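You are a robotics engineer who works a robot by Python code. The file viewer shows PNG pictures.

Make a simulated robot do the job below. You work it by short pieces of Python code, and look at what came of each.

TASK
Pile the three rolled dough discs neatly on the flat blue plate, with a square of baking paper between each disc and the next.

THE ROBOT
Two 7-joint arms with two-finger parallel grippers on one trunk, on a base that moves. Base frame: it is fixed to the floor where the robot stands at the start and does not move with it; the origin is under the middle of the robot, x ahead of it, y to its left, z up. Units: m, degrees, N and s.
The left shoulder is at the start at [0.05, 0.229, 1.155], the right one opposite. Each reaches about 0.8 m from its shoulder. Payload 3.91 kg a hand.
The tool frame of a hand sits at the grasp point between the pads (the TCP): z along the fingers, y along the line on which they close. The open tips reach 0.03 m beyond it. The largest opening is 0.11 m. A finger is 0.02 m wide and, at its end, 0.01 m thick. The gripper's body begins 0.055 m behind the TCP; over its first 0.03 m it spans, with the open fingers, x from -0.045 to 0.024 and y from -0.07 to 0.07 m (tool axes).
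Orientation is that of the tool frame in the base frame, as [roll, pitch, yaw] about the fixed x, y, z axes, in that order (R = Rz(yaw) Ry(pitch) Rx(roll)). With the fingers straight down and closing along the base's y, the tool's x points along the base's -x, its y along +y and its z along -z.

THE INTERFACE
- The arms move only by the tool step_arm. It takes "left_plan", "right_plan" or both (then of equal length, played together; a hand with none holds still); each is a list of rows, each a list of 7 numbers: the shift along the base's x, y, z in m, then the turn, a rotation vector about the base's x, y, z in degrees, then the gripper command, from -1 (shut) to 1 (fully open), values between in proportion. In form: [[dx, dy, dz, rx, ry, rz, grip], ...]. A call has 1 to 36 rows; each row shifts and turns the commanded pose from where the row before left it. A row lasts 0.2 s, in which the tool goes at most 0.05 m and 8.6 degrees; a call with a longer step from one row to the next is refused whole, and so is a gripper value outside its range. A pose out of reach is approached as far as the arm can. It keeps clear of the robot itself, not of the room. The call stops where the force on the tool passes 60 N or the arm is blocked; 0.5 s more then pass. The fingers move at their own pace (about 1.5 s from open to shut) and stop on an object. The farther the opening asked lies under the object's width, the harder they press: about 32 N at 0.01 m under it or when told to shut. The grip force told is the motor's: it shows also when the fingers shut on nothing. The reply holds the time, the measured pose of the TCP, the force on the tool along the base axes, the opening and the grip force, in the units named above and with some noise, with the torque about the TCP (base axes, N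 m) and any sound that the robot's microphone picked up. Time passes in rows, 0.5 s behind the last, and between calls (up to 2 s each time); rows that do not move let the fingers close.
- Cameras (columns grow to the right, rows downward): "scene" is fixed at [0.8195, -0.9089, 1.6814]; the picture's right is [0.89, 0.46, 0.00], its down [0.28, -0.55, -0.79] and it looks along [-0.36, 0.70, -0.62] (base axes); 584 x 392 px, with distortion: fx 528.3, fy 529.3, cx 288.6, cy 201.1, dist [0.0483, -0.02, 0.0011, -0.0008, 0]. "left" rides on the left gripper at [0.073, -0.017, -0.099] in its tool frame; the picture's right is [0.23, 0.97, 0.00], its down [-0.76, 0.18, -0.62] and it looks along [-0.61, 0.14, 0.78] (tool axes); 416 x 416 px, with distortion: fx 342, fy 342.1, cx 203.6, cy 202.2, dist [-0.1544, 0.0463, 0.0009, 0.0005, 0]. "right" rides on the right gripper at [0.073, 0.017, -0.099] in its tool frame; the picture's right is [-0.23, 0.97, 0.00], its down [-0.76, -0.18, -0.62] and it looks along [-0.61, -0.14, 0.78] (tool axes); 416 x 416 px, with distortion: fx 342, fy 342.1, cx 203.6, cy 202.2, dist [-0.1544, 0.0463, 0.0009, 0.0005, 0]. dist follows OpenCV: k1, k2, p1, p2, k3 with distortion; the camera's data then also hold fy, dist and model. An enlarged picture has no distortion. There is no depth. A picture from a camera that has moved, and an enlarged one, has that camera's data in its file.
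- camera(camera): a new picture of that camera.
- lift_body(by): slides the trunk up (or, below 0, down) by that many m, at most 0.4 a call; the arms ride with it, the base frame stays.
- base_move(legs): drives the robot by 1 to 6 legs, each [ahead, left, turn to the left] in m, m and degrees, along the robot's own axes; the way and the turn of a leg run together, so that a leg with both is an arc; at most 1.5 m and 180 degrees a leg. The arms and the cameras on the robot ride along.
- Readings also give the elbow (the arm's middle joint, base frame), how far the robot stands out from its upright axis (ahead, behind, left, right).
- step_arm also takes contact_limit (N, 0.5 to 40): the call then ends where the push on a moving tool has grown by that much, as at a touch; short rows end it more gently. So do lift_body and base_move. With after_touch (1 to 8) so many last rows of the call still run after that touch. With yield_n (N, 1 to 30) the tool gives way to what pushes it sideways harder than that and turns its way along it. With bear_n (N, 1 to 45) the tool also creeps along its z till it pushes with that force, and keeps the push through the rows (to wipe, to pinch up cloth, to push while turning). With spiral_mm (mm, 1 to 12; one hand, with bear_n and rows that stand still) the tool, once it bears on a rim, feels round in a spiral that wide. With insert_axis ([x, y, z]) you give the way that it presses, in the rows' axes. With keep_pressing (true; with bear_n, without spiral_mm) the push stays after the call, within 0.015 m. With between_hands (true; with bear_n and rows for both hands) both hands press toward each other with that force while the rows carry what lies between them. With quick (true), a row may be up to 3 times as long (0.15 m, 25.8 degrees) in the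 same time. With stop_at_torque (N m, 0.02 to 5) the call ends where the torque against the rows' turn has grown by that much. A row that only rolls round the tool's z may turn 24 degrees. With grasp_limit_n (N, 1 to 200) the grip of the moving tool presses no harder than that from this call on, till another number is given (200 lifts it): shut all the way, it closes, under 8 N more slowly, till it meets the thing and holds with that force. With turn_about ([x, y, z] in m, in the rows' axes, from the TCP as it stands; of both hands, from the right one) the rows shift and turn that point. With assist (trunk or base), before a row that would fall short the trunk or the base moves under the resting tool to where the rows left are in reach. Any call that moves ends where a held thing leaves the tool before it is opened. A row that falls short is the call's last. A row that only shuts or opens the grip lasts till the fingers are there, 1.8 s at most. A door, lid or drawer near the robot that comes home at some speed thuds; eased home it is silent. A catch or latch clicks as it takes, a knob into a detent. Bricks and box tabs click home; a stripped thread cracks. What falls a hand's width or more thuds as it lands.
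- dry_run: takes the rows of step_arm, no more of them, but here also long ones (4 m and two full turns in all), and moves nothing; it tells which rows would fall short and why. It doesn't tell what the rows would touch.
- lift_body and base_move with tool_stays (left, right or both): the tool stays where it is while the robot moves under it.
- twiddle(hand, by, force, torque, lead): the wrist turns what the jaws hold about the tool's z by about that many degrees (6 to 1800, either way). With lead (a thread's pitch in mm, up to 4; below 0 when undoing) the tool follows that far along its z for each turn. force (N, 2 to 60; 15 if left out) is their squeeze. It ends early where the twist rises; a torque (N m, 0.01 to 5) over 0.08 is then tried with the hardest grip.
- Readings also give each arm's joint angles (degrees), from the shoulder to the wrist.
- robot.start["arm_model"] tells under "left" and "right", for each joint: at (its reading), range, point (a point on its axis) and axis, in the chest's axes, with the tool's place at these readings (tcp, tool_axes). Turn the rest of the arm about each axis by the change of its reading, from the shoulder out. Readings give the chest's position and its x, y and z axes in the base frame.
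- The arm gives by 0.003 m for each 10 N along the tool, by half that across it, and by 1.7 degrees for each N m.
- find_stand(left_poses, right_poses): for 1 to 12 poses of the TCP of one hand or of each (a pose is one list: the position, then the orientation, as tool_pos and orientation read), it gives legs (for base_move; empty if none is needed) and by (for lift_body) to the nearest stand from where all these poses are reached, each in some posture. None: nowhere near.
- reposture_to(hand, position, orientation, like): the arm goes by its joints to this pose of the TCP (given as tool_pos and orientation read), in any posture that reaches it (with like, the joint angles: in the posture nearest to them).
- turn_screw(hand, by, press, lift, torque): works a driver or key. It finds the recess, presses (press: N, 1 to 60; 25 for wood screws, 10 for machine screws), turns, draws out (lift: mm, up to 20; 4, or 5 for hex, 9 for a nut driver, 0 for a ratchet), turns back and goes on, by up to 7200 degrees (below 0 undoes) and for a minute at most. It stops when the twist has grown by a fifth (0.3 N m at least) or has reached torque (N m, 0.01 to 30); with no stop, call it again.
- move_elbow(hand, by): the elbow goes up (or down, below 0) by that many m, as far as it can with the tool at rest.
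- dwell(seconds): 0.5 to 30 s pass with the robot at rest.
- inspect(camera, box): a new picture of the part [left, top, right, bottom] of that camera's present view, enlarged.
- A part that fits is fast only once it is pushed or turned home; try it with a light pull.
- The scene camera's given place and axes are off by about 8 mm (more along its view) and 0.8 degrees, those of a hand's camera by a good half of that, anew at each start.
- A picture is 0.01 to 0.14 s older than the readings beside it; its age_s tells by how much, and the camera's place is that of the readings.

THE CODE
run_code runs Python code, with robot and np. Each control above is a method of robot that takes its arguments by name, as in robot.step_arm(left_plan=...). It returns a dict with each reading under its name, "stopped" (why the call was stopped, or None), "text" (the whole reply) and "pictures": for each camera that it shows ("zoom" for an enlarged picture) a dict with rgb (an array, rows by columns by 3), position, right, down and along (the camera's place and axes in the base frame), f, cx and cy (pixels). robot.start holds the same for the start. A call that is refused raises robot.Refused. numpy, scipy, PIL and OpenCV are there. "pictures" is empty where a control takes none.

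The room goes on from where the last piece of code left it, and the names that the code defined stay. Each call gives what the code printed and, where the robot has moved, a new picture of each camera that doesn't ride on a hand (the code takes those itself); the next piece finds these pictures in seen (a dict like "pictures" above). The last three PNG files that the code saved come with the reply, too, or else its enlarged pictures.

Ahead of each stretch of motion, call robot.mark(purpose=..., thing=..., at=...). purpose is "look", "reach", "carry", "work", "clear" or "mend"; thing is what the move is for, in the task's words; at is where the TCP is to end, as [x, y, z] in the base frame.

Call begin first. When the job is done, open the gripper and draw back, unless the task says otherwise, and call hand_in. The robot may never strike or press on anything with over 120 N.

Request:
begin()

```text
The code runs in /workdir/runs/start0.
time_s: 0.0
left_tool_pos: [0.4013, 0.1096, 1.1534]
left_orientation: [-180.0, 0.0, -180.0]
left_ft_force: [0.0, 0.1, 0.3]
left_moment: [0.0, -0.03, -0.01]
left_finger_gap: 0.1099
left_finger_force: 0.0
left_joint angles: [115.2, 33.1, -86.2, 101.7, 114.7, -102.3, 72.0]
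left_elbow: [0.2945, 0.3826, 1.2741]
right_tool_pos: [0.2943, -0.1935, 1.1909]
right_orientation: [179.9, 0.1, 180.0]
right_ft_force: [-0.9, 0.5, -0.3]
right_moment: [-0.01, 0.0, -0.01]
right_finger_gap: 0.1098
right_finger_force: 0.1
right_joint angles: [112.1, 50.2, -65.9, 121.0, -53.5, 115.2, -97.5]
right_elbow: [0.2457, -0.4571, 1.2418]
trunk travel left (down, up): [-0.375, 0.128]
robot x, y, heading: [-0.0015, 0.0001, 0.2]
stands out: [0.447, 0.295, 0.441, 0.523]
chest position: [-0.0009, -0.0001, 1.1548]
chest axes: [[1.0, 0.0, 0.0], [0.0, 1.0, 0.0], [0.0, 0.0, 1.0]]
at 0 s; pictures: scene
```

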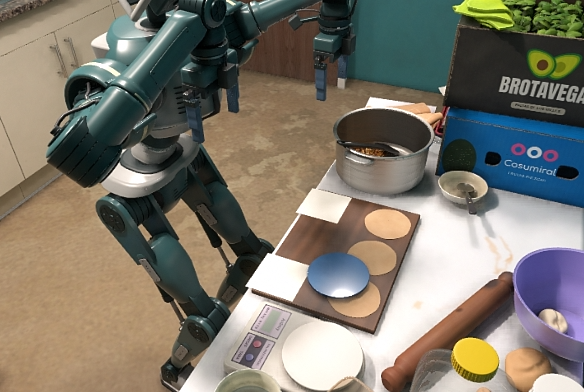

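```python
from PIL import Image
import cv2, json
print(robot.start.keys())
print(robot.start['arm_model'])
def save(p,name,scale=1):
    im=Image.fromarray(p['rgb'])
    if scale!=1: im=im.resize((im.width*scale,im.height*scale),Image.LANCZOS)
    im.save(name)
r=robot.inspect(camera='scene',box=[235,175,435,345]); z1=r['pictures']['zoom']; print({k:v for k,v in z1.items() if k!='rgb'}, z1['rgb'].shape)
save(z1,'z1.png')
r=robot.camera(camera='left'); L0=r['pictures']['left']; save(L0,'l0.png',2); print({k:v for k,v in L0.items() if k!='rgb'})
r=robot.camera(camera='right'); R0=r['pictures']['right']; save(R0,'r0.png',2); print({k:v for k,v in R0.items() if k!='rgb'})
```

```text
dict_keys(['stopped', 'text', 'time_s', 'left_tool_pos', 'left_orientation', 'left_ft_force', 'left_moment', 'left_finger_gap', 'left_finger_force', 'left_joint angles', 'left_elbow', 'right_tool_pos', 'right_orientation', 'right_ft_force', 'right_moment', 'right_finger_gap', 'right_finger_force', 'right_joint angles', 'right_elbow', 'trunk travel left (down, up)', 'robot x, y, heading', 'stands out', 'chest position', 'chest axes', 'pictures', 'arm_model'])
{'left': {'at': [115.18, 33.11, -86.23, 101.68, 114.68, -102.31, 71.99], 'range': [[-66.0, 170.0], [-23.0, 147.0], [-147.0, 147.0], [2.0, 144.0], [-164.0, 164.0], [-115.0, 115.0], [-172.0, 172.0]], 'point': [[0.05, 0.1646, 0.0], [0.05, 0.229, 0.0], [0.1205, 0.2798, 0.0331], [0.2943, 0.3816, 0.1163], [0.34, 0.2997, 0.1449], [0.4017, 0.1102, 0.1884], [0.4017, 0.1102, 0.1334]], 'axis': [[0.0, -1.0, 0.0], [-0.4254, 0.0, 0.905], [-0.758, -0.5463, -0.3563], [0.457, -0.0551, -0.8878], [-0.3022, 0.9291, -0.2132], [-0.951, -0.3093, 0.0], [0.0, 0.0, 1.0]], 'slides': [False, False, False, False, False, False, False], 'tcp': [0.4017, 0.1102, -0.0016],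 'tool_axes': [[-1.0, 0.0, 0.0], [0.0, 1.0, 0.0], [0.0, 0.0, -1.0]]}, 'right': {'at': [112.15, 50.19, -65.92, 121.05, -53.5, 115.16, -97.53], 'range': [[-66.0, 170.0], [-23.0, 147.0], [-147.0, 147.0], [2.0, 144.0], [-164.0, 164.0], [-115.0, 115.0], [-172.0, 172.0]], 'point': [[0.05, -0.1646, 0.0], [0.05, -0.229, 0.0], [0.1051, -0.3004, 0.0224], [0.2437, -0.4554, 0.0877], [0.2704, -0.3765, 0.1393], [0.2947, -0.1935, 0.2262], [0.2947, -0.1935, 0.1712]], 'axis': [[0.0, -1.0, 0.0], [0.377, 0.0, -0.9262], [0.593, -0.7682, 0.2414], [-0.6345, -0.2612, 0.7274], [0.1189, 0.897, 0.4258], [-0.9913, 0.1313, 0.0002], [-0.0001, 0.0007, -1.0]], 'slides': [False, False, False, False, False, False, False], 'tcp': [0.2947, -0.1934, 0.0362], 'tool_axes': [[-1.0, 0.0003, 0.0001], [0.0003, 1.0, 0.0007], [-0.0001, 0.0007, -1.0]]}}
{'position': array([ 0.8195, -0.9089,  1.6814]), 'right': array([0.8902, 0.4555, 0.    ]), 'down': array([ 0.282 , -0.5512, -0.7853]), 'along': array([-0.3577,  0.6991, -0.6192]), 'f': 1223.2, 'cx': 184.9, 'cy': 60.2, 'age_s': 0.018} (391, 584, 3)
{'position': array([0.3289, 0.0937, 1.2522]), 'right': array([-2.263e-01,  9.740e-01, -6.000e-04]), 'down': array([0.7612, 0.1772, 0.6239]), 'along': array([ 0.6078,  0.1407, -0.7816]), 'f': 342.0, 'cx': 203.6, 'cy': 202.2, 'fy': 342.1, 'dist': array([-0.1544,  0.0463,  0.0009,  0.0005,  0.    ]), 'model': 'radial', 'age_s': 0.02}
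{'position': array([ 0.2218, -0.1766,  1.2915]), 'right': array([2.271e-01, 9.739e-01, 9.000e-04]), 'down': array([ 0.7616, -0.1782,  0.623 ]), 'along': array([ 0.6069, -0.1407, -0.7822]), 'f': 342.0, 'cx': 203.6, 'cy': 202.2, 'fy': 342.1, 'dist': array([-0.1544,  0.0463,  0.0009,  0.0005,  0.    ]), 'model': 'radial', 'age_s': 0.046}
at 0 s; pictures: z1.png, l0.png, r0.png
```

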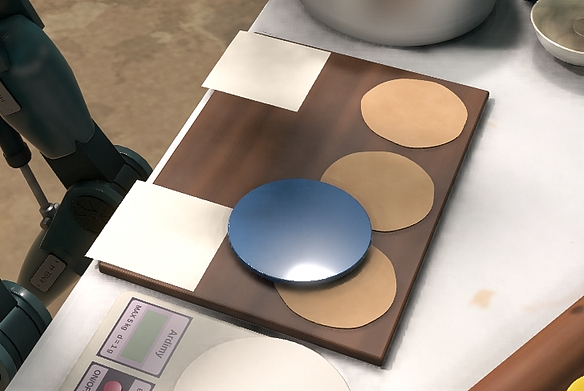

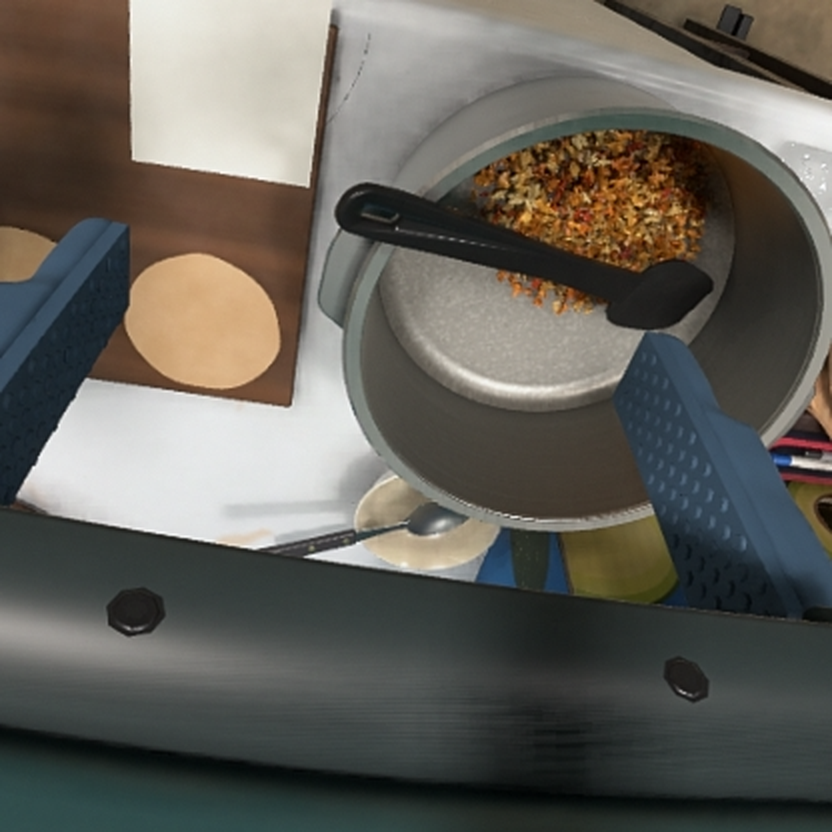

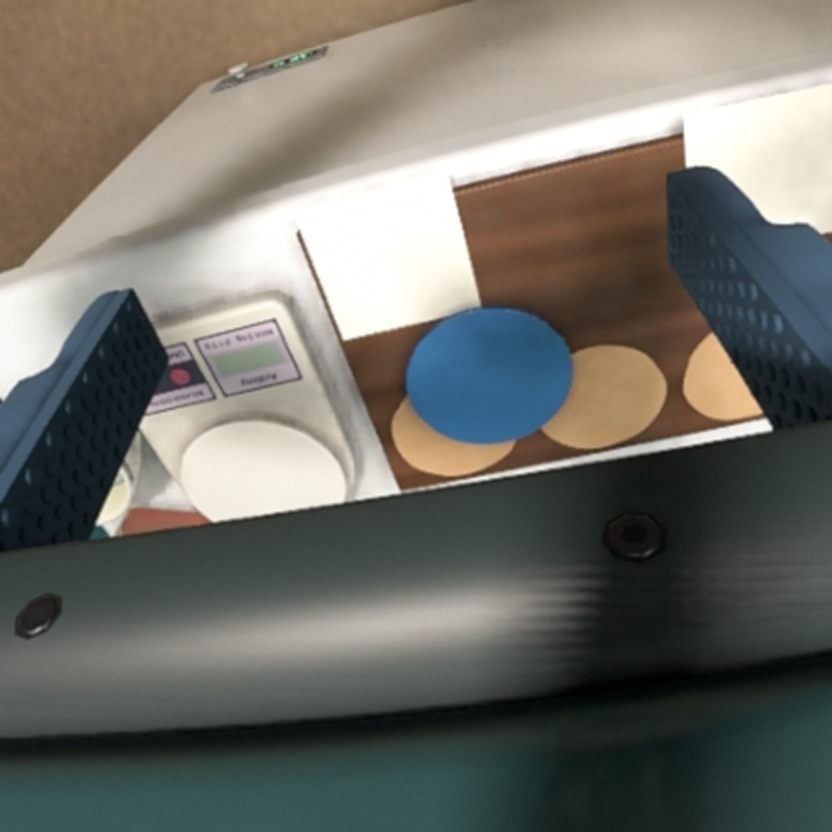

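```python
r=robot.inspect(camera='scene',box=[295,240,395,325]); z2=r['pictures']['zoom']; save(z2,'z2.png',2)
r=robot.inspect(camera='right',box=[180,135,345,255]); z3=r['pictures']['zoom']; save(z3,'z3.png',2); print({k:v for k,v in z3.items() if k!='rgb'}, z3['rgb'].shape)
r=robot.camera(camera='scene'); S0=r['pictures']['scene']; save(S0,'s0.png',2)
```

```text
{'position': array([ 0.2218, -0.1766,  1.2915]), 'right': array([2.271e-01, 9.739e-01, 9.000e-04]), 'down': array([ 0.7616, -0.1782,  0.623 ]), 'along': array([ 0.6069, -0.1407, -0.7822]), 'f': 837.7, 'cx': 58.1, 'cy': 226.4, 'age_s': 0.046} (416, 416, 3)
at 0 s; pictures: z2.png, z3.png, s0.png
```

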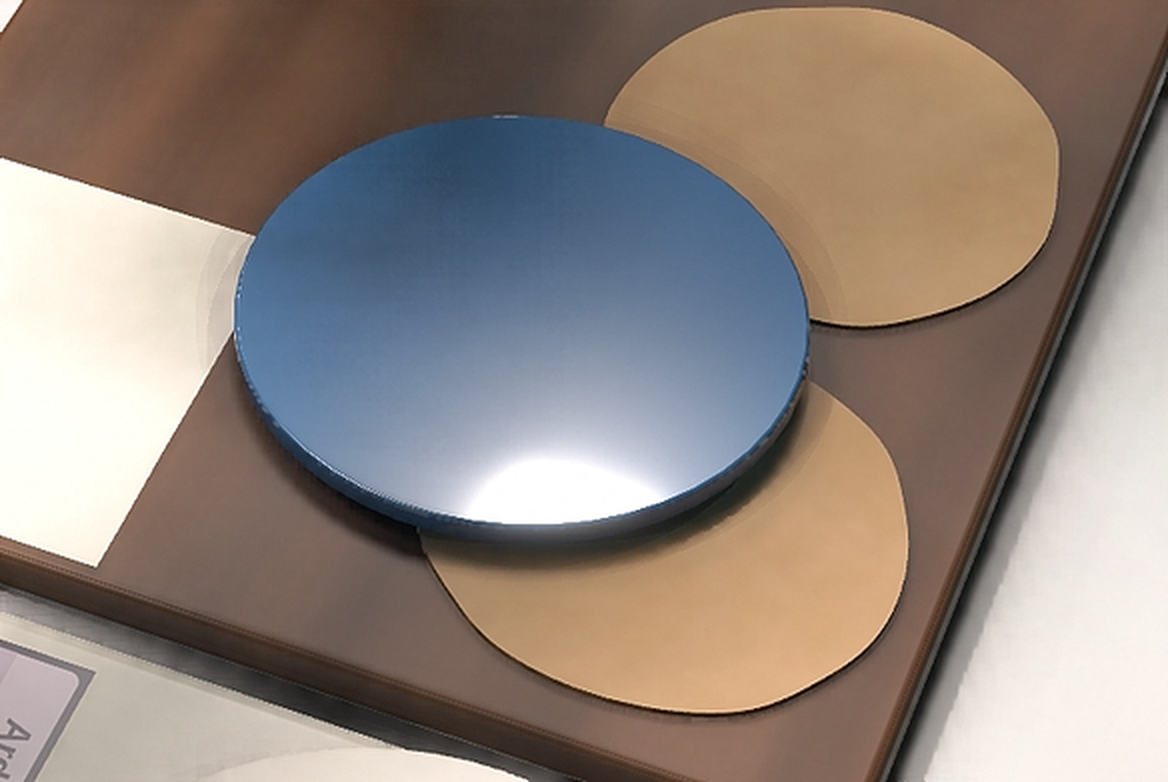

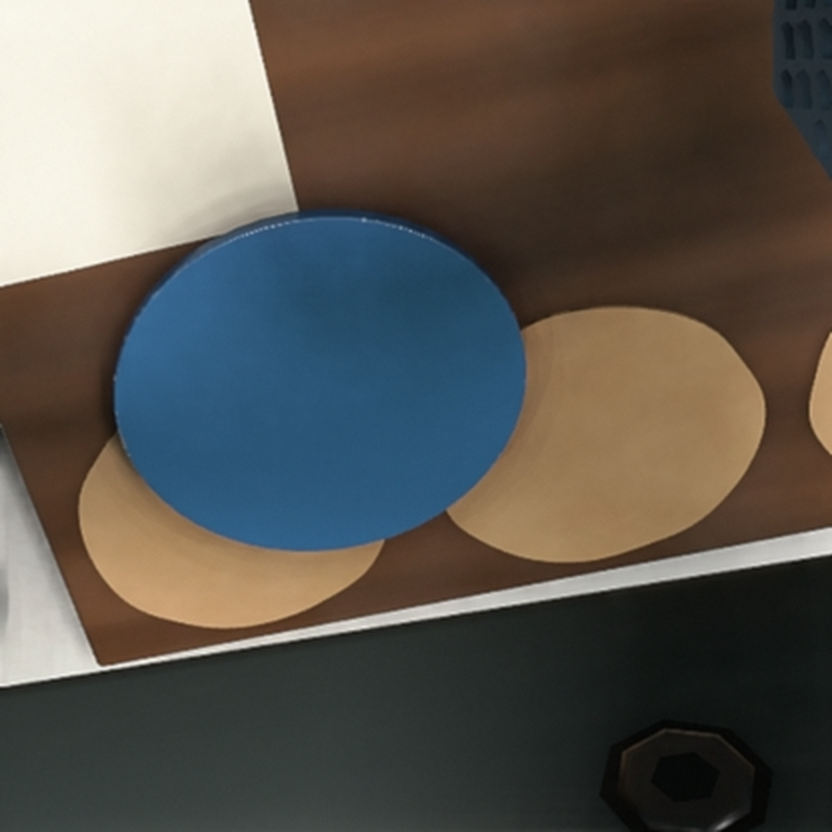

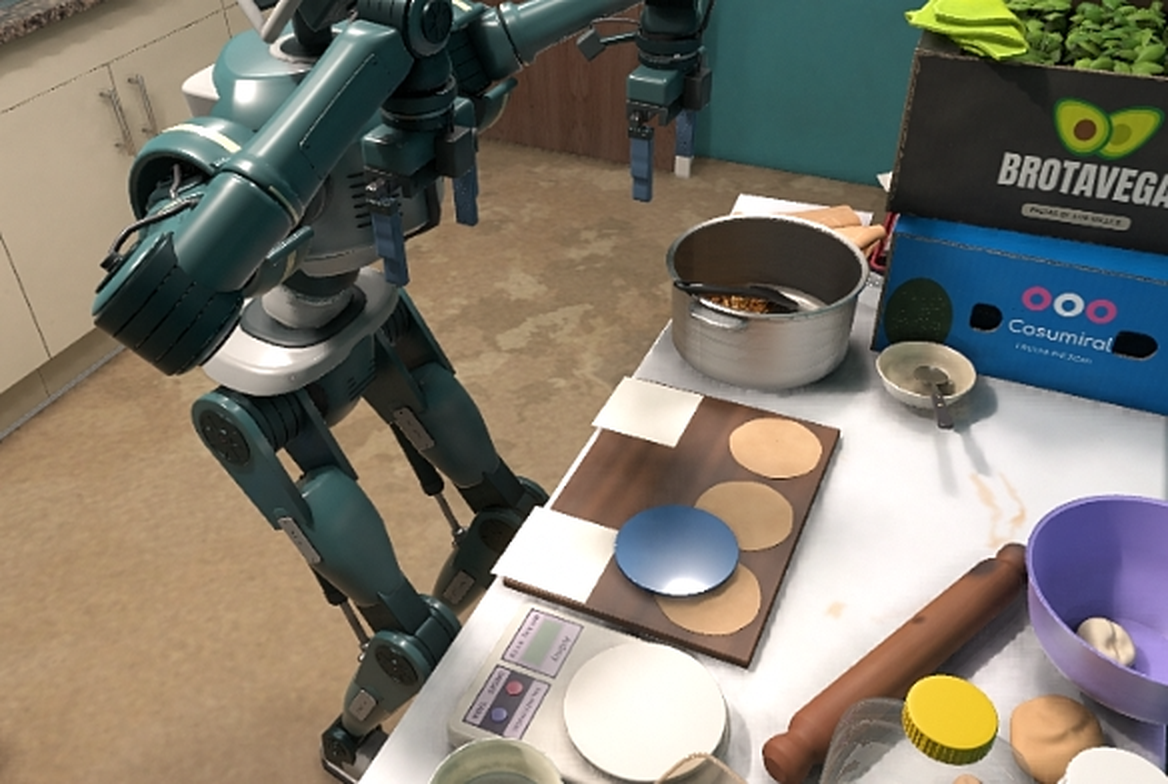

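```python
def ray(p,u,v):
    if 'dist' in p and p['dist'] is not None:
        K=np.array([[p['f'],0,p['cx']],[0,p.get('fy',p['f']),p['cy']],[0,0,1.]])
        xy=cv2.undistortPointsIter(np.array([[[u,v]]],float),K,np.array(p['dist'],float),None,None,(3,50,1e-9))[0,0]
    else:
        xy=np.array([(u-p['cx'])/p['f'],(v-p['cy'])/p['f']])
    d=xy[0]*np.array(p['right'])+xy[1]*np.array(p['down'])+np.array(p['along'])
    return np.array(p['position'],float), d/np.linalg.norm(d)
def onz(p,u,v,z):
    o,d=ray(p,u,v); return o+d*(z-o[2])/d[2]
def tri(*obs):
    A=np.zeros((3,3));b=np.zeros(3);rs=[]
    for p,u,v in obs:
        o,d=ray(p,u,v);M=np.eye(3)-np.outer(d,d);A+=M;b+=M@o;rs.append((o,M))
    x=np.linalg.solve(A,b)
    return x,[round(float(np.linalg.norm(M@(x-o))),4) for o,M in rs]
def proj(p,X):
    X=np.atleast_2d(X)-np.array(p['position'])
    c=np.stack([X@p['right'],X@p['down'],X@p['along']],1)
    if 'dist' in p:
        K=np.array([[p['f'],0,p['cx']],[0,p.get('fy',p['f']),p['cy']],[0,0,1.]])
        return cv2.projectPoints(c,np.zeros(3),np.zeros(3),K,np.array(p['dist'],float))[0][:,0]
    return np.stack([p['f']*c[:,0]/c[:,2]+p['cx'],p['f']*c[:,1]/c[:,2]+p['cy']],1)
np.set_printoptions(precision=4,suppress=True)
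h=lambda u,v:((u+.5)/2-.5,(v+.5)/2-.5)
print('paper1 far-left corner',tri((z1,331,53),(L0,*h(308,186))))
print('paper1 far-right corner',tri((z1,297,111),(L0,*h(132,160))))
print('board far left',tri((z1,489,91),(L0,*h(291,406))))
print('board far right',tri((z1,383,360),(R0,*h(400,491))))
print('paper2 far right',tri((z1,193,291),(R0,*h(343,340))))
print('paper2 near right',tri((z1,86,256),(R0,*h(298,226))))
print('paper2 near left',tri((z1,137,180),(R0,*h(449,174))))
print('paper1 near right',tri((z1,201,85),(R0,*h(683,115))))
print('plate centre',tri((z2,*h(521,320)),(z3,*h(320,384))))
print('disc1 centre',tri((z1,414,113),(L0,*h(202,321))))
```

```text
paper1 far-left corner (array([0.4842, 0.0735, 0.8787]), [0.0069, 0.0069])
paper1 far-right corner (array([ 0.4887, -0.0281,  0.8778]), [0.0062, 0.0062])
board far left (array([0.6514, 0.086 , 0.8762]), [0.0094, 0.0094])
board far right (array([ 0.6662, -0.2761,  0.8588]), [0.0134, 0.0134])
paper2 far right (array([ 0.4936, -0.28  ,  0.8616]), [0.0116, 0.0116])
paper2 near right (array([ 0.393 , -0.2854,  0.8651]), [0.0074, 0.0074])
paper2 near left (array([ 0.3842, -0.1786,  0.8615]), [0.0096, 0.0096])
paper1 near right (array([ 0.3765, -0.0251,  0.8615]), [0.0104, 0.0104])
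plate centre (array([ 0.5505, -0.1765,  0.8659]), [0.012, 0.012])
disc1 centre (array([0.5931, 0.0194, 0.8764]), [0.0094, 0.0094])
at 0 s; pictures: none, as the robot has not moved
```

```python
def Z(cam,box,name,scale=2):
    r=robot.inspect(camera=cam,box=box); p=r['pictures']['zoom']; save(p,name,scale); return p
zg1=Z('scene',[280,20,400,110],'zg1.png')
zg2=Z('scene',[150,60,280,155],'zg2.png')
zp2=Z('scene',[235,240,335,310],'zp2.png')
```

```text
at 0 s; pictures: zg1.png, zg2.png, zp2.png
```

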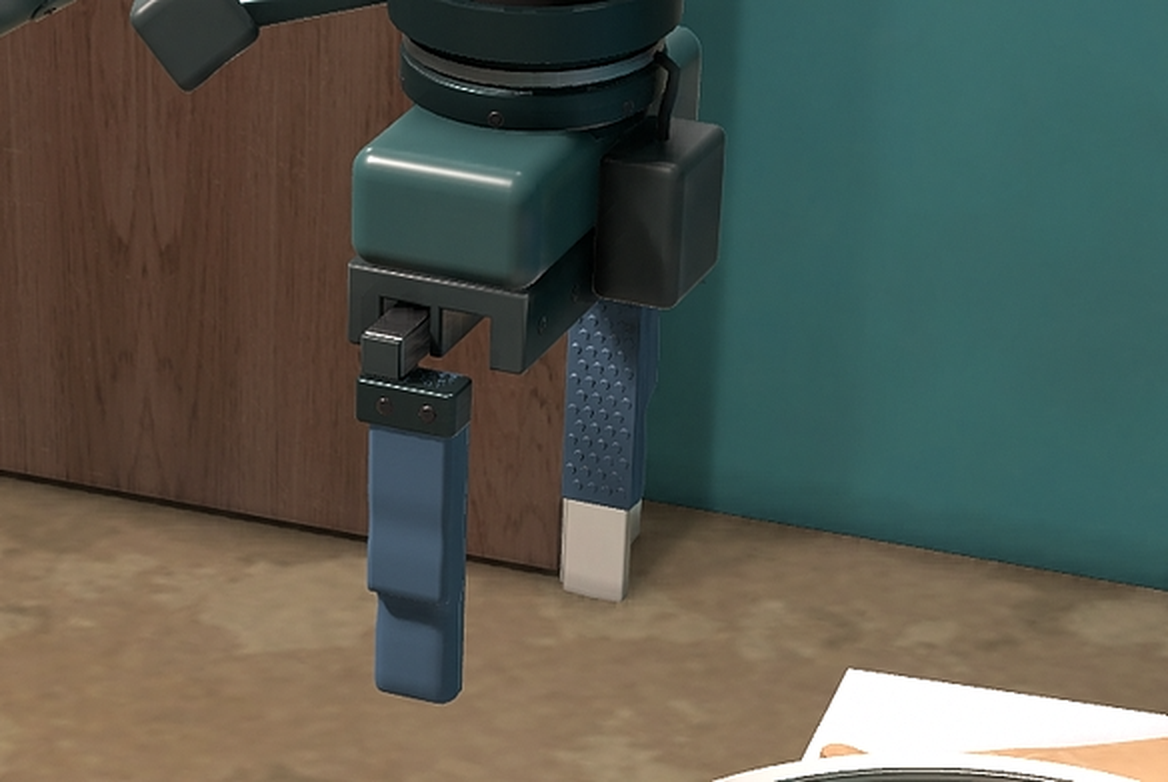

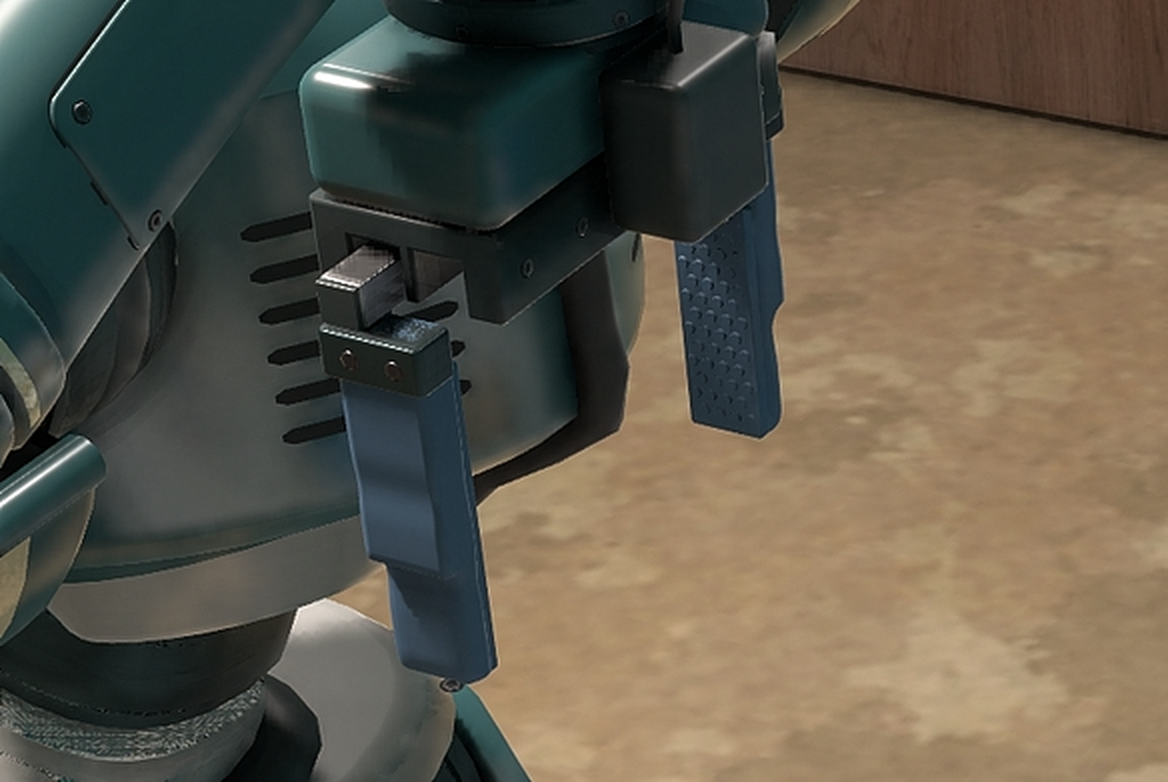

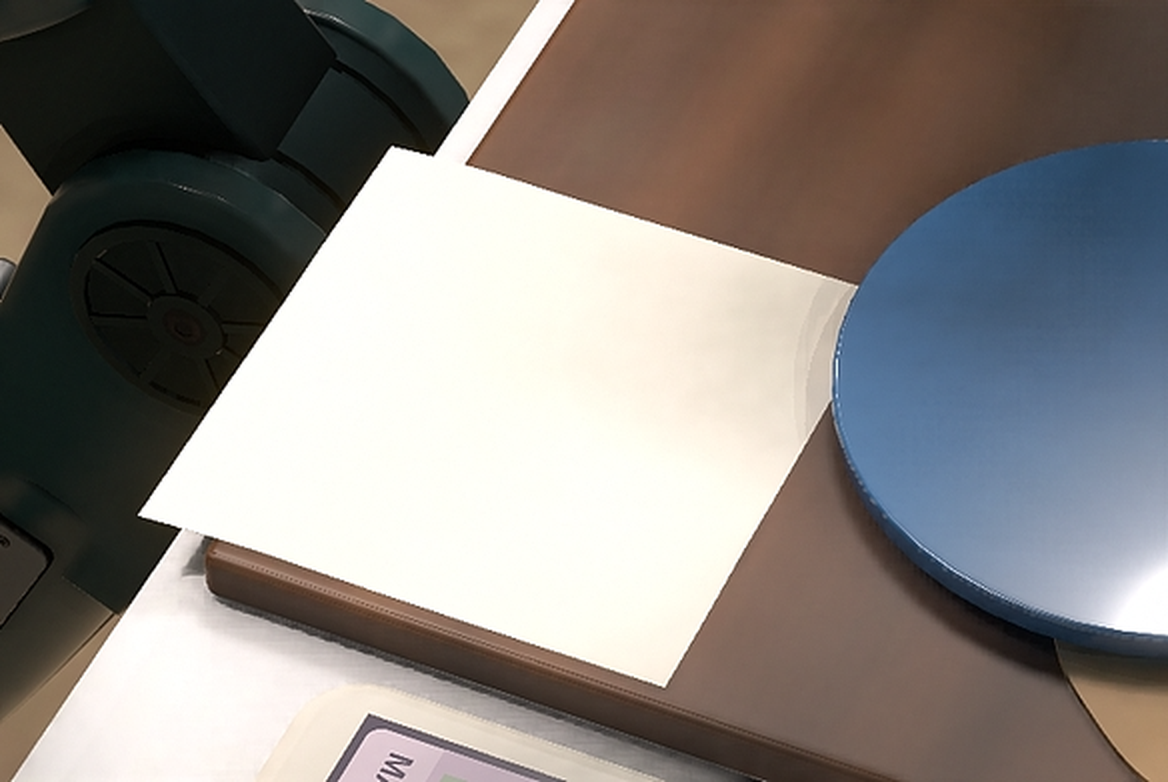

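```python
za=Z('right',[20,90,200,270],'za.png')
zb=Z('right',[260,20,416,176],'zb.png')
zc=Z('right',[130,70,270,210],'zc.png')
```

```text
at 0 s; pictures: za.png, zb.png, zc.png
```

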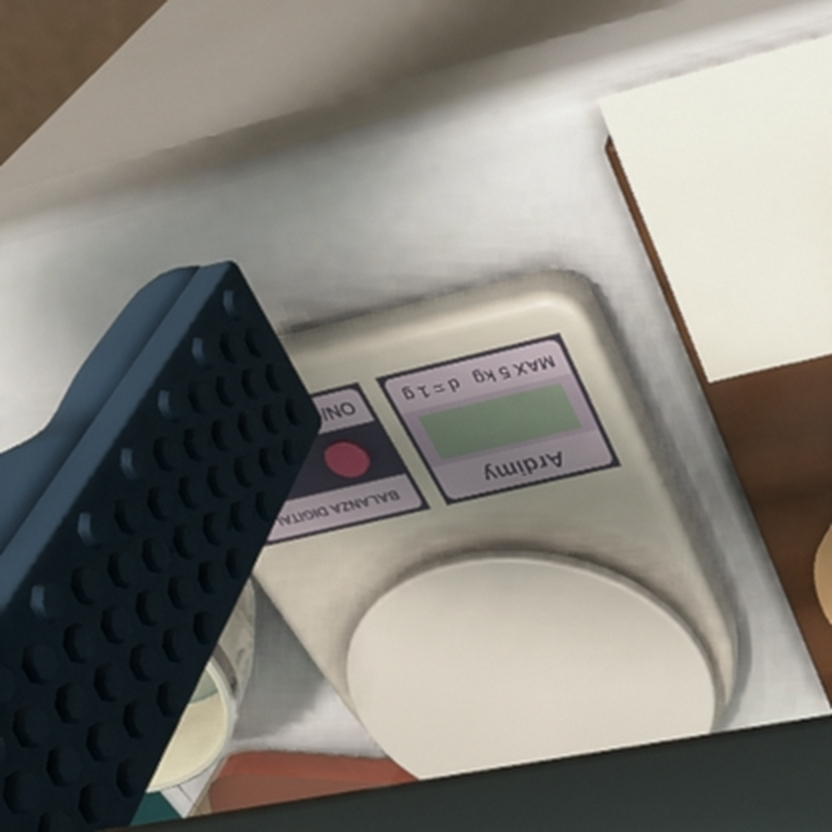

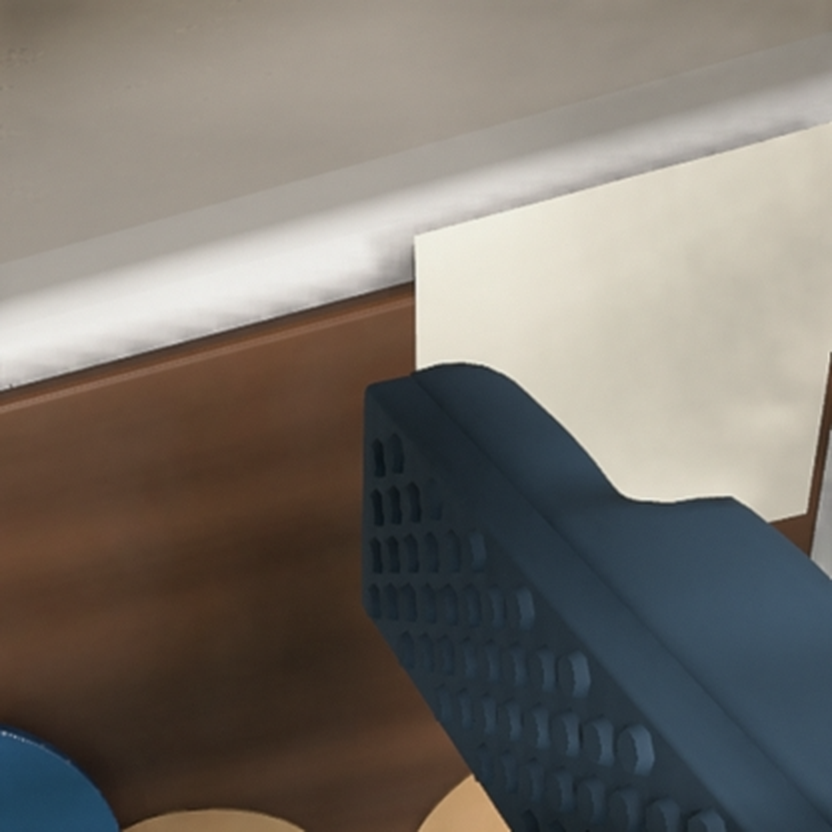

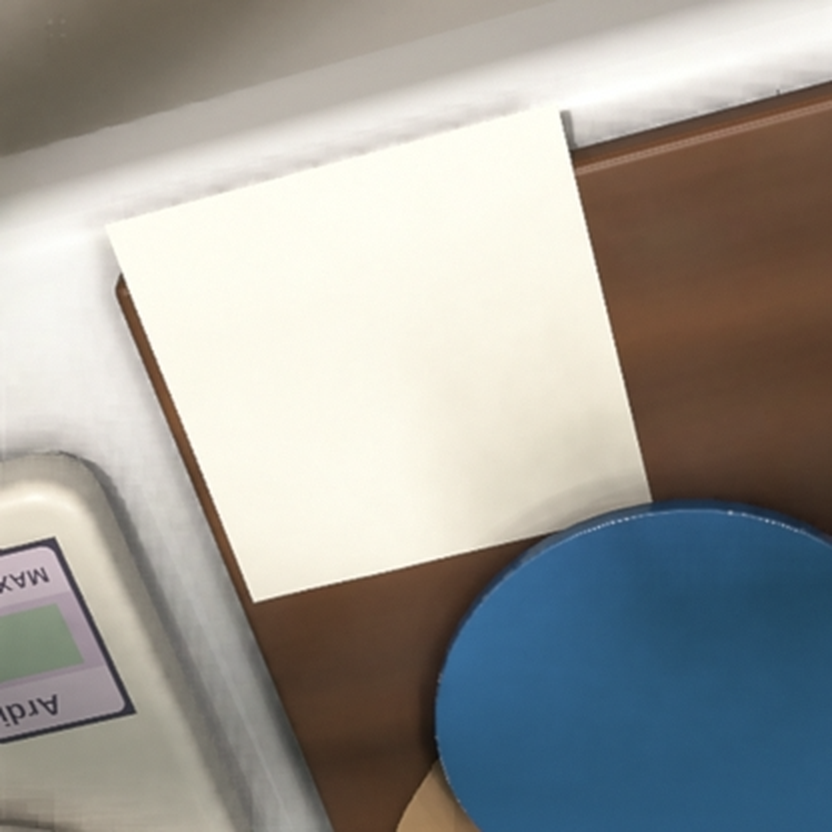

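```python
zd=Z('left',[0,0,210,210],'zd.png')
ze=Z('left',[280,140,400,260],'ze.png')
zf=Z('scene',[290,180,430,275],'zf.png')
```

```text
at 0 s; pictures: zd.png, ze.png, zf.png
```

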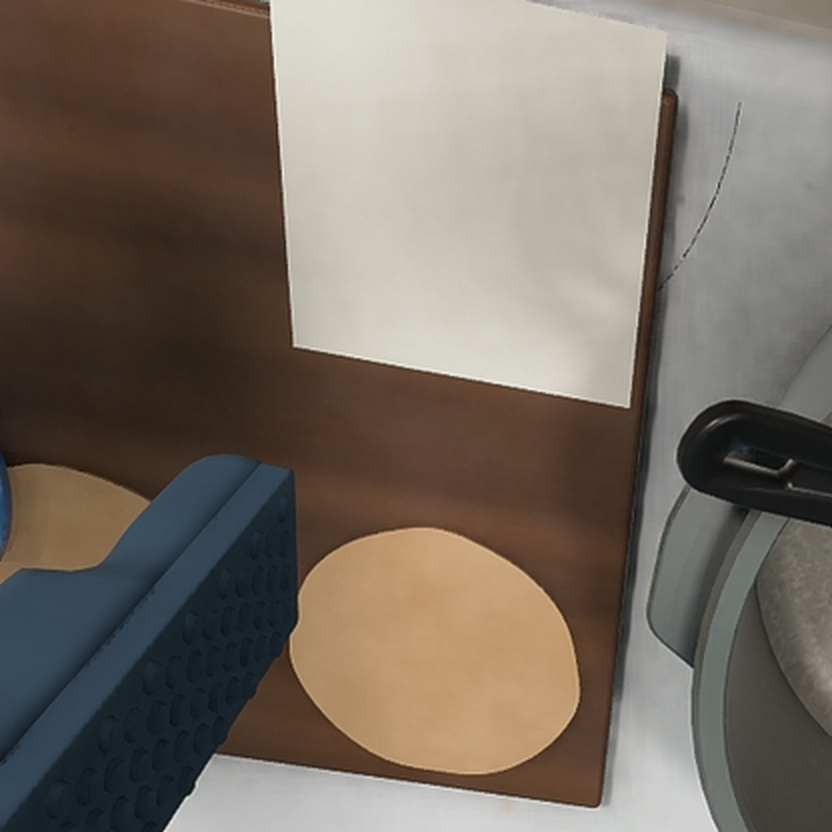

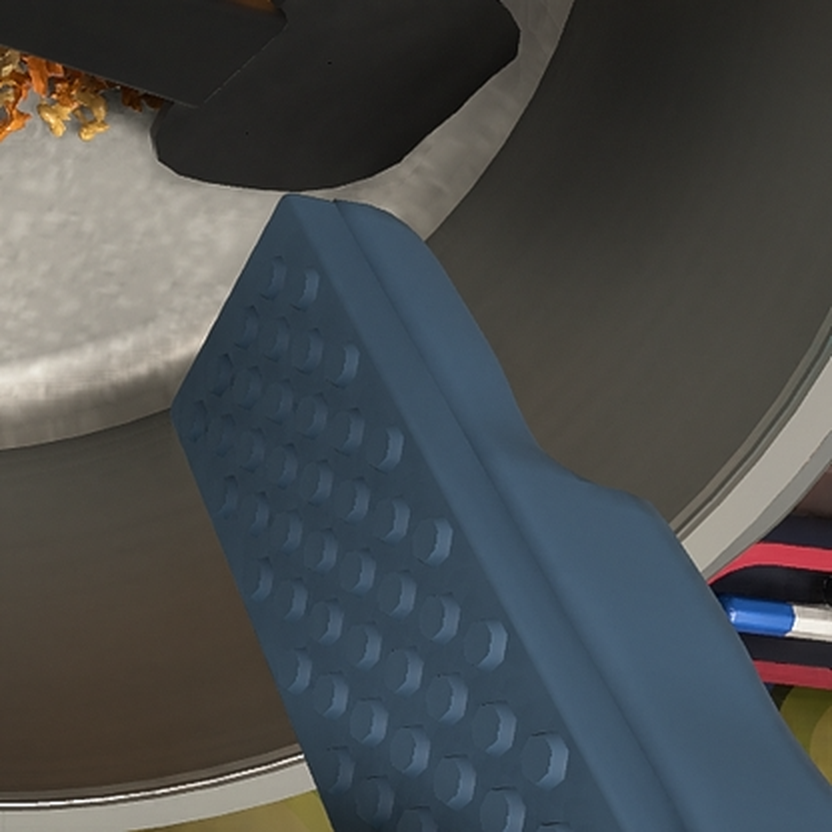

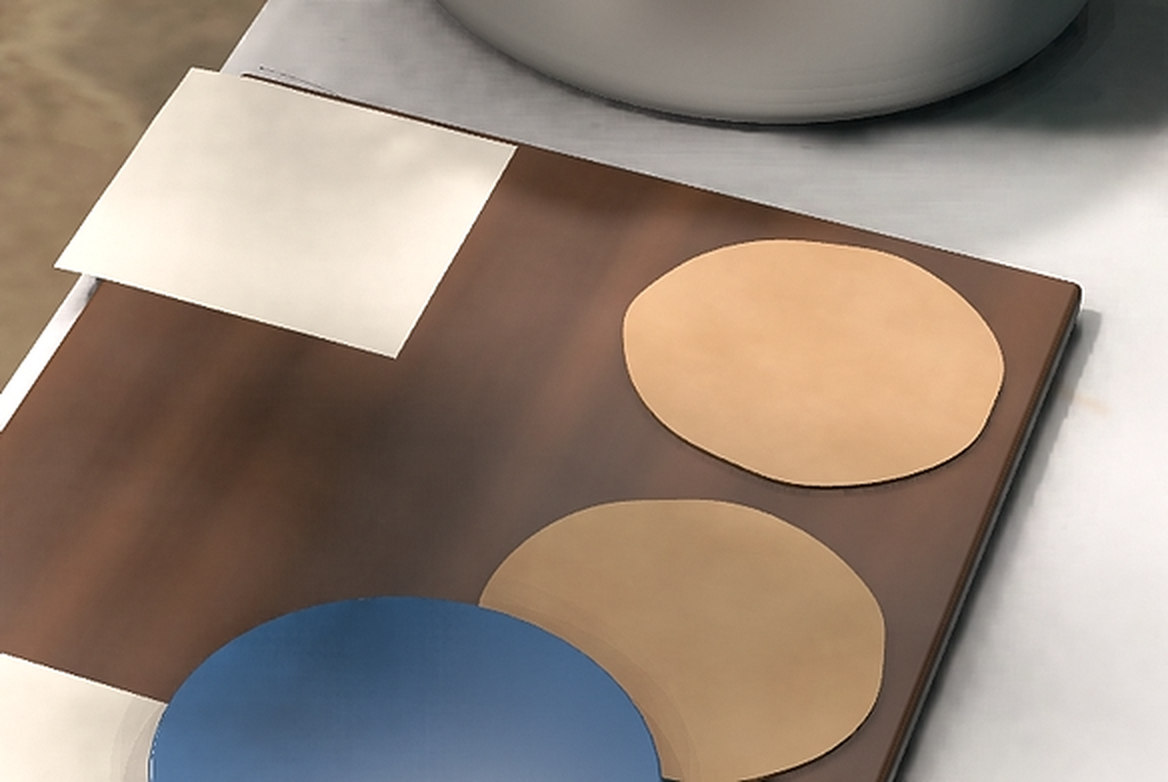

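```python
from scipy.optimize import least_squares
from scipy.spatial.transform import Rotation as Rot
st=robot.start
def Rof(o): return Rot.from_euler('xyz',o,degrees=True).as_matrix()
TL=(np.array(st['left_tool_pos']),Rof(st['left_orientation'])); TR=(np.array(st['right_tool_pos']),Rof(st['right_orientation']))
def corr(p,c):
    # c: shift (cam axes) and rotvec (cam axes)
    M=np.stack([p['right'],p['down'],p['along']],1)
    U,_,Vt=np.linalg.svd(M); M=U@Vt
    q=dict(p); q['position']=np.array(p['position'])+M@c[:3]
    M2=M@Rot.from_rotvec(c[3:]).as_matrix()
    q['right'],q['down'],q['along']=M2[:,0],M2[:,1],M2[:,2]
    return q
obs=[('P1nl','scene',zf,192,68),('P1nl','left',zd,667,32),
('P1nr','scene',zf,54,267),('P1nr','right',zb,415,236),
('P1fr','scene',zf,396,358),('P1fr','left',zd,294,346),
('P1fl','scene',zf,517,147),('P1fl','left',zd,630,407),('P1fl','right',zb,807,513),
('P2nl','scene',zp2,391,146),('P2nl','right',zc,559,108),
('P2nr','scene',zp2,138,516),('P2nr','right',zc,106,227),('P2nr','right',za,599,102),
('P2fr','scene',zp2,666,687),('P2fr','right',zc,254,602),('P2fr','right',za,709,382),
('Bfl','scene',zf,1080,286),('Bfl','left',zd,600,806),
('Bfr','right',z3,101,665),('Bfr','scene',z1,2*383+.5,2*359+.5),
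('Lab','scene',zp2,369,714),('Lab','right',za,560,334),('Lab','right',zc,55,537)]
fobs=[('right',za,TR,1,-1,233,261),('right',za,TR,-1,-1,322,425),('right',zb,TR,1,1,366,386),('right',zb,TR,-1,1,362,603),
('left',zd,TL,1,-1,294,470),('left',zd,TL,-1,-1,298,620),('left',ze,TL,1,1,286,194),('left',ze,TL,-1,1,170,413),
('scene',zg2,TR,1,1,692,421),('scene',zg2,TR,-1,1,761,437),('scene',zg2,TR,-1,-1,497,666),
('scene',zg1,TL,1,1,565,498),('scene',zg1,TL,-1,1,627,510),('scene',zg1,TL,-1,-1,462,690)]
names=sorted({o[0] for o in obs}); ci={'scene':0,'left':1,'right':2}
def unpack(x):
    C=x[:18].reshape(3,6); zb_=x[18]; fg=x[19:22]; P=x[22:].reshape(-1,3); return C,zb_,fg,dict(zip(names,P))
def res(x,verbose=False):
    C,zb_,fg,P=unpack(x); r=[]
    for n,c,p,u,v in obs:
        e=(proj(corr(p,C[ci[c]]),P[n])[0]-h(u,v)); r+=list(e/1.0)
        if verbose: print(n,c,e)
    for c,p,T,sx,sy,u,v in fobs:
        X=T[0]+T[1]@np.array([sx*fg[0],sy*fg[1],fg[2]])
        e=(proj(corr(p,C[ci[c]]),X)[0]-h(u,v)); r+=list(e/2.0)
        if verbose: print('f',c,e)
    r+=list(C[0,:3]/[.006,.006,.01])+list(C[0,3:]/np.radians(.6))
    for k in (1,2): r+=list(C[k,:3]/.003)+list(C[k,3:]/np.radians(.4))
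    r+=list((fg-[.01,.055,.03])/[.001,.0007,.001])
    for n in names:
        if n[0]=='P': r.append((P[n][2]-zb_-.0005)/.001)
        if n[0]=='B': r.append((P[n][2]-zb_)/.0015)
    return np.array(r)
x0=np.concatenate([np.zeros(18),[.87,.01,.055,.03]]+[tri(*[(o[2],*h(o[3],o[4])) for o in obs if o[0]==n])[0] for n in names])
sol=least_squares(res,x0,x_scale=0.01); res(sol.x,True)
C,zb_,fg,P=unpack(sol.x); print(C[:,:3],np.degrees(C[:,3:]),zb_,fg); 
for n in names: print(n,P[n])
cov=np.linalg.inv(sol.jac.T@sol.jac); print('sd zb',cov[18,18]**.5, np.sqrt(np.diag(cov))[22:28])
```

```text
P1nl scene [-0.1944 -0.2731]
P1nl left [-0.1082  0.1765]
P1nr scene [-0.4109 -0.0601]
P1nr right [0.1998 0.3338]
P1fr scene [0.0874 0.2497]
P1fr left [ 0.1613 -0.1746]
P1fl scene [0.0217 0.0418]
P1fl left [ 0.2956 -0.0963]
P1fl right [-0.197   0.0547]
P2nl scene [ 0.9156 -0.3587]
P2nl right [-0.895  -0.6304]
P2nr scene [ 0.5117 -0.2488]
P2nr right [-0.1991  0.2147]
P2nr right [-0.5565 -0.6381]
P2fr scene [-0.4628  0.4379]
P2fr right [0.4238 0.0788]
P2fr right [0.5204 0.1606]
Bfl scene [ 0.0313 -0.1829]
Bfl left [-0.1651  0.01  ]
Bfr right [0.5566 0.5227]
Bfr scene [-0.6999  0.3732]
Lab scene [-0.1735  0.0559]
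Lab right [ 0.0567 -0.1385]
Lab right [0.1677 0.2435]
f right [ 0.4223 -0.0583]
f right [ 0.415  -1.7495]
f right [-0.1383  0.7217]
f right [0.0338 0.902 ]
f left [-0.1775 -0.1101]
f left [-0.0965  0.8944]
f left [ 0.3187 -0.035 ]
f left [-0.2139 -0.5637]
f scene [-0.3018 -0.3484]
f scene [0.1831 0.0934]
f scene [-0.3417 -0.0155]
f scene [-1.4639 -0.1975]
f scene [1.3907 0.5393]
f scene [-0.3745  0.5776]
[[-0.0067  0.0077  0.0162]
 [ 0.0021 -0.0026  0.0003]
 [ 0.0024  0.0035  0.0075]] [[-0.1204 -0.145   0.9283]
 [ 0.166   0.3073 -0.0184]
 [-0.5468 -0.0068 -0.1358]] 0.8625006029878697 [0.0097 0.0558 0.0291]
Bfl [0.6471 0.085  0.8619]
Bfr [ 0.6626 -0.2818  0.8622]
Lab [ 0.4569 -0.3243  0.8777]
P1fl [0.4796 0.0739 0.8633]
P1fr [ 0.4842 -0.0308  0.8635]
P1nl [0.3756 0.0689 0.8626]
P1nr [ 0.3794 -0.0352  0.8626]
P2fr [ 0.4947 -0.286   0.8637]
P2nl [ 0.3863 -0.186   0.863 ]
P2nr [ 0.3904 -0.2905  0.8627]
sd zb 0.0017306661628590798 [0.0014 0.0018 0.002  0.0018 0.0014 0.002 ]
at 0 s; pictures: none, as the robot has not moved
```

```python
CS,CL,CR=C[0].copy(),C[1].copy(),C[2].copy(); ZB=float(zb_)
cs=lambda p:corr(p,CS); cl=lambda p:corr(p,CL); cr=lambda p:corr(p,CR)
def circfit(Q):
    Q=np.array(Q)[:,:2]; A=np.c_[2*Q,np.ones(len(Q))]; s=np.linalg.lstsq(A,(Q**2).sum(1),rcond=None)[0]
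    R=np.sqrt(s[2]+s[0]**2+s[1]**2); return s[:2],R,np.linalg.norm(Q-s[:2],axis=1)-R
pl_s=[(505,116),(236,305),(809,340),(545,524),(350,486),(700,487),(606,126),(254,238)]
pl_r=[(320,216),(116,395),(525,370),(305,550),(447,511),(225,238),(430,236),(150,486)]
for z in [.865,.87,.875,.88,.885,.89]:
    a=circfit([onz(cs(z2),*h(*q),z) for q in pl_s]); b=circfit([onz(cr(z3),*h(*q),z) for q in pl_r])
    print(z,a[0],round(a[1],4),b[0],round(b[1],4))
def contour(p,seed,tol=18):
    im=cv2.GaussianBlur(p['rgb'],(3,3),0); lab=cv2.cvtColor(im,cv2.COLOR_RGB2LAB).astype(int)
    return lab
d1=[(779,239),(624,330),(1004,370),(820,485),(700,447),(950,462),(900,258),(680,265)]
print('disc1',circfit([onz(cs(zf),*h(*q),ZB+.002) for q in d1]))
d1=[(425,527),(291,645),(579,700),(470,773),(370,752),(545,588),(335,552)]
print('disc1 L',circfit([onz(cl(zd),*h(*q),ZB+.002) for q in d1]))
d2=[(605,125),(700,28),(820,7),(950,35),(1058,150),(1030,250),(870,325),(812,320)]
print('disc2',circfit([onz(cs(z2),*h(*q),ZB+.002) for q in d2]))
d2=[(522,330),(620,306),(730,345),(765,410),(700,520),(570,561),(447,511)]
print('disc2 R',circfit([onz(cr(z3),*h(*q),ZB+.002) for q in d2]))
d3=[(420,535),(490,648),(600,697),(710,712),(830,675),(908,540),(880,440),(810,380)]
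print('disc3',circfit([onz(cs(z2),*h(*q),ZB+.002) for q in d3]))
d3=[(115,435),(79,510),(120,595),(230,627),(330,597),(384,541)]
print('disc3 R',circfit([onz(cr(z3),*h(*q),ZB+.002) for q in d3]))
print('board near edge',onz(cs(zp2),*h(210,542),ZB),onz(cs(zp2),*h(470,163),ZB),onz(cs(zf),*h(243,75),ZB),onz(cr(zc),*h(576,170),ZB),onz(cr(zb),*h(413,300),ZB))
zg=Z('scene',[300,270,365,314],'zg.png')
zh=Z('right',[195,145,265,215],'zh.png')
zi=Z('scene',[345,295,410,340],'zi.png')
```

```text
0.865 [ 0.5474 -0.1786] 0.0637 [ 0.5558 -0.1856] 0.0655
0.87 [ 0.5491 -0.1832] 0.0633 [ 0.5519 -0.1855] 0.0647
0.875 [ 0.5507 -0.1877] 0.0629 [ 0.548  -0.1854] 0.064
0.88 [ 0.5523 -0.1922] 0.0625 [ 0.5442 -0.1853] 0.0632
0.885 [ 0.554  -0.1968] 0.0621 [ 0.5403 -0.1851] 0.0624
0.89 [ 0.5556 -0.2013] 0.0617 [ 0.5365 -0.185 ] 0.0616
disc1 (array([0.5897, 0.0191]), np.float64(0.05269381941388474), array([-0.0002,  0.0006, -0.0006,  0.0002, -0.0008,  0.0006,  0.0004,
       -0.0002]))
disc1 L (array([0.59  , 0.0182]), np.float64(0.05291023279456263), array([ 0.0008, -0.    ,  0.0001, -0.0009,  0.001 , -0.    , -0.001 ]))
disc2 (array([ 0.5936, -0.1015]), np.float64(0.05235661164909843), array([ 0.0004, -0.0006, -0.0005,  0.0009,  0.0005, -0.0012,  0.0006,
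       -0.0001]))
disc2 R (array([ 0.5946, -0.1019]), np.float64(0.052972914472588194), array([ 0.0004, -0.    , -0.001 ,  0.0006,  0.0004, -0.0006,  0.0001]))
disc3 (array([ 0.598 , -0.2204]), np.float64(0.05298986318310878), array([-0.0003,  0.0005, -0.0007,  0.0005,  0.0004, -0.001 ,  0.0005,
        0.0001]))
disc3 R (array([ 0.5995, -0.2215]), np.float64(0.05247721843430682), array([ 0.0002, -0.0006,  0.0005,  0.0001, -0.0007,  0.0004]))
board near edge [ 0.4051 -0.2903  0.8625] [ 0.4018 -0.1833  0.8625] [0.3912 0.0723 0.8625] [ 0.4013 -0.1846  0.8625] [ 0.3953 -0.0352  0.8625]
at 0 s; pictures: zg.png, zh.png, zi.png
```

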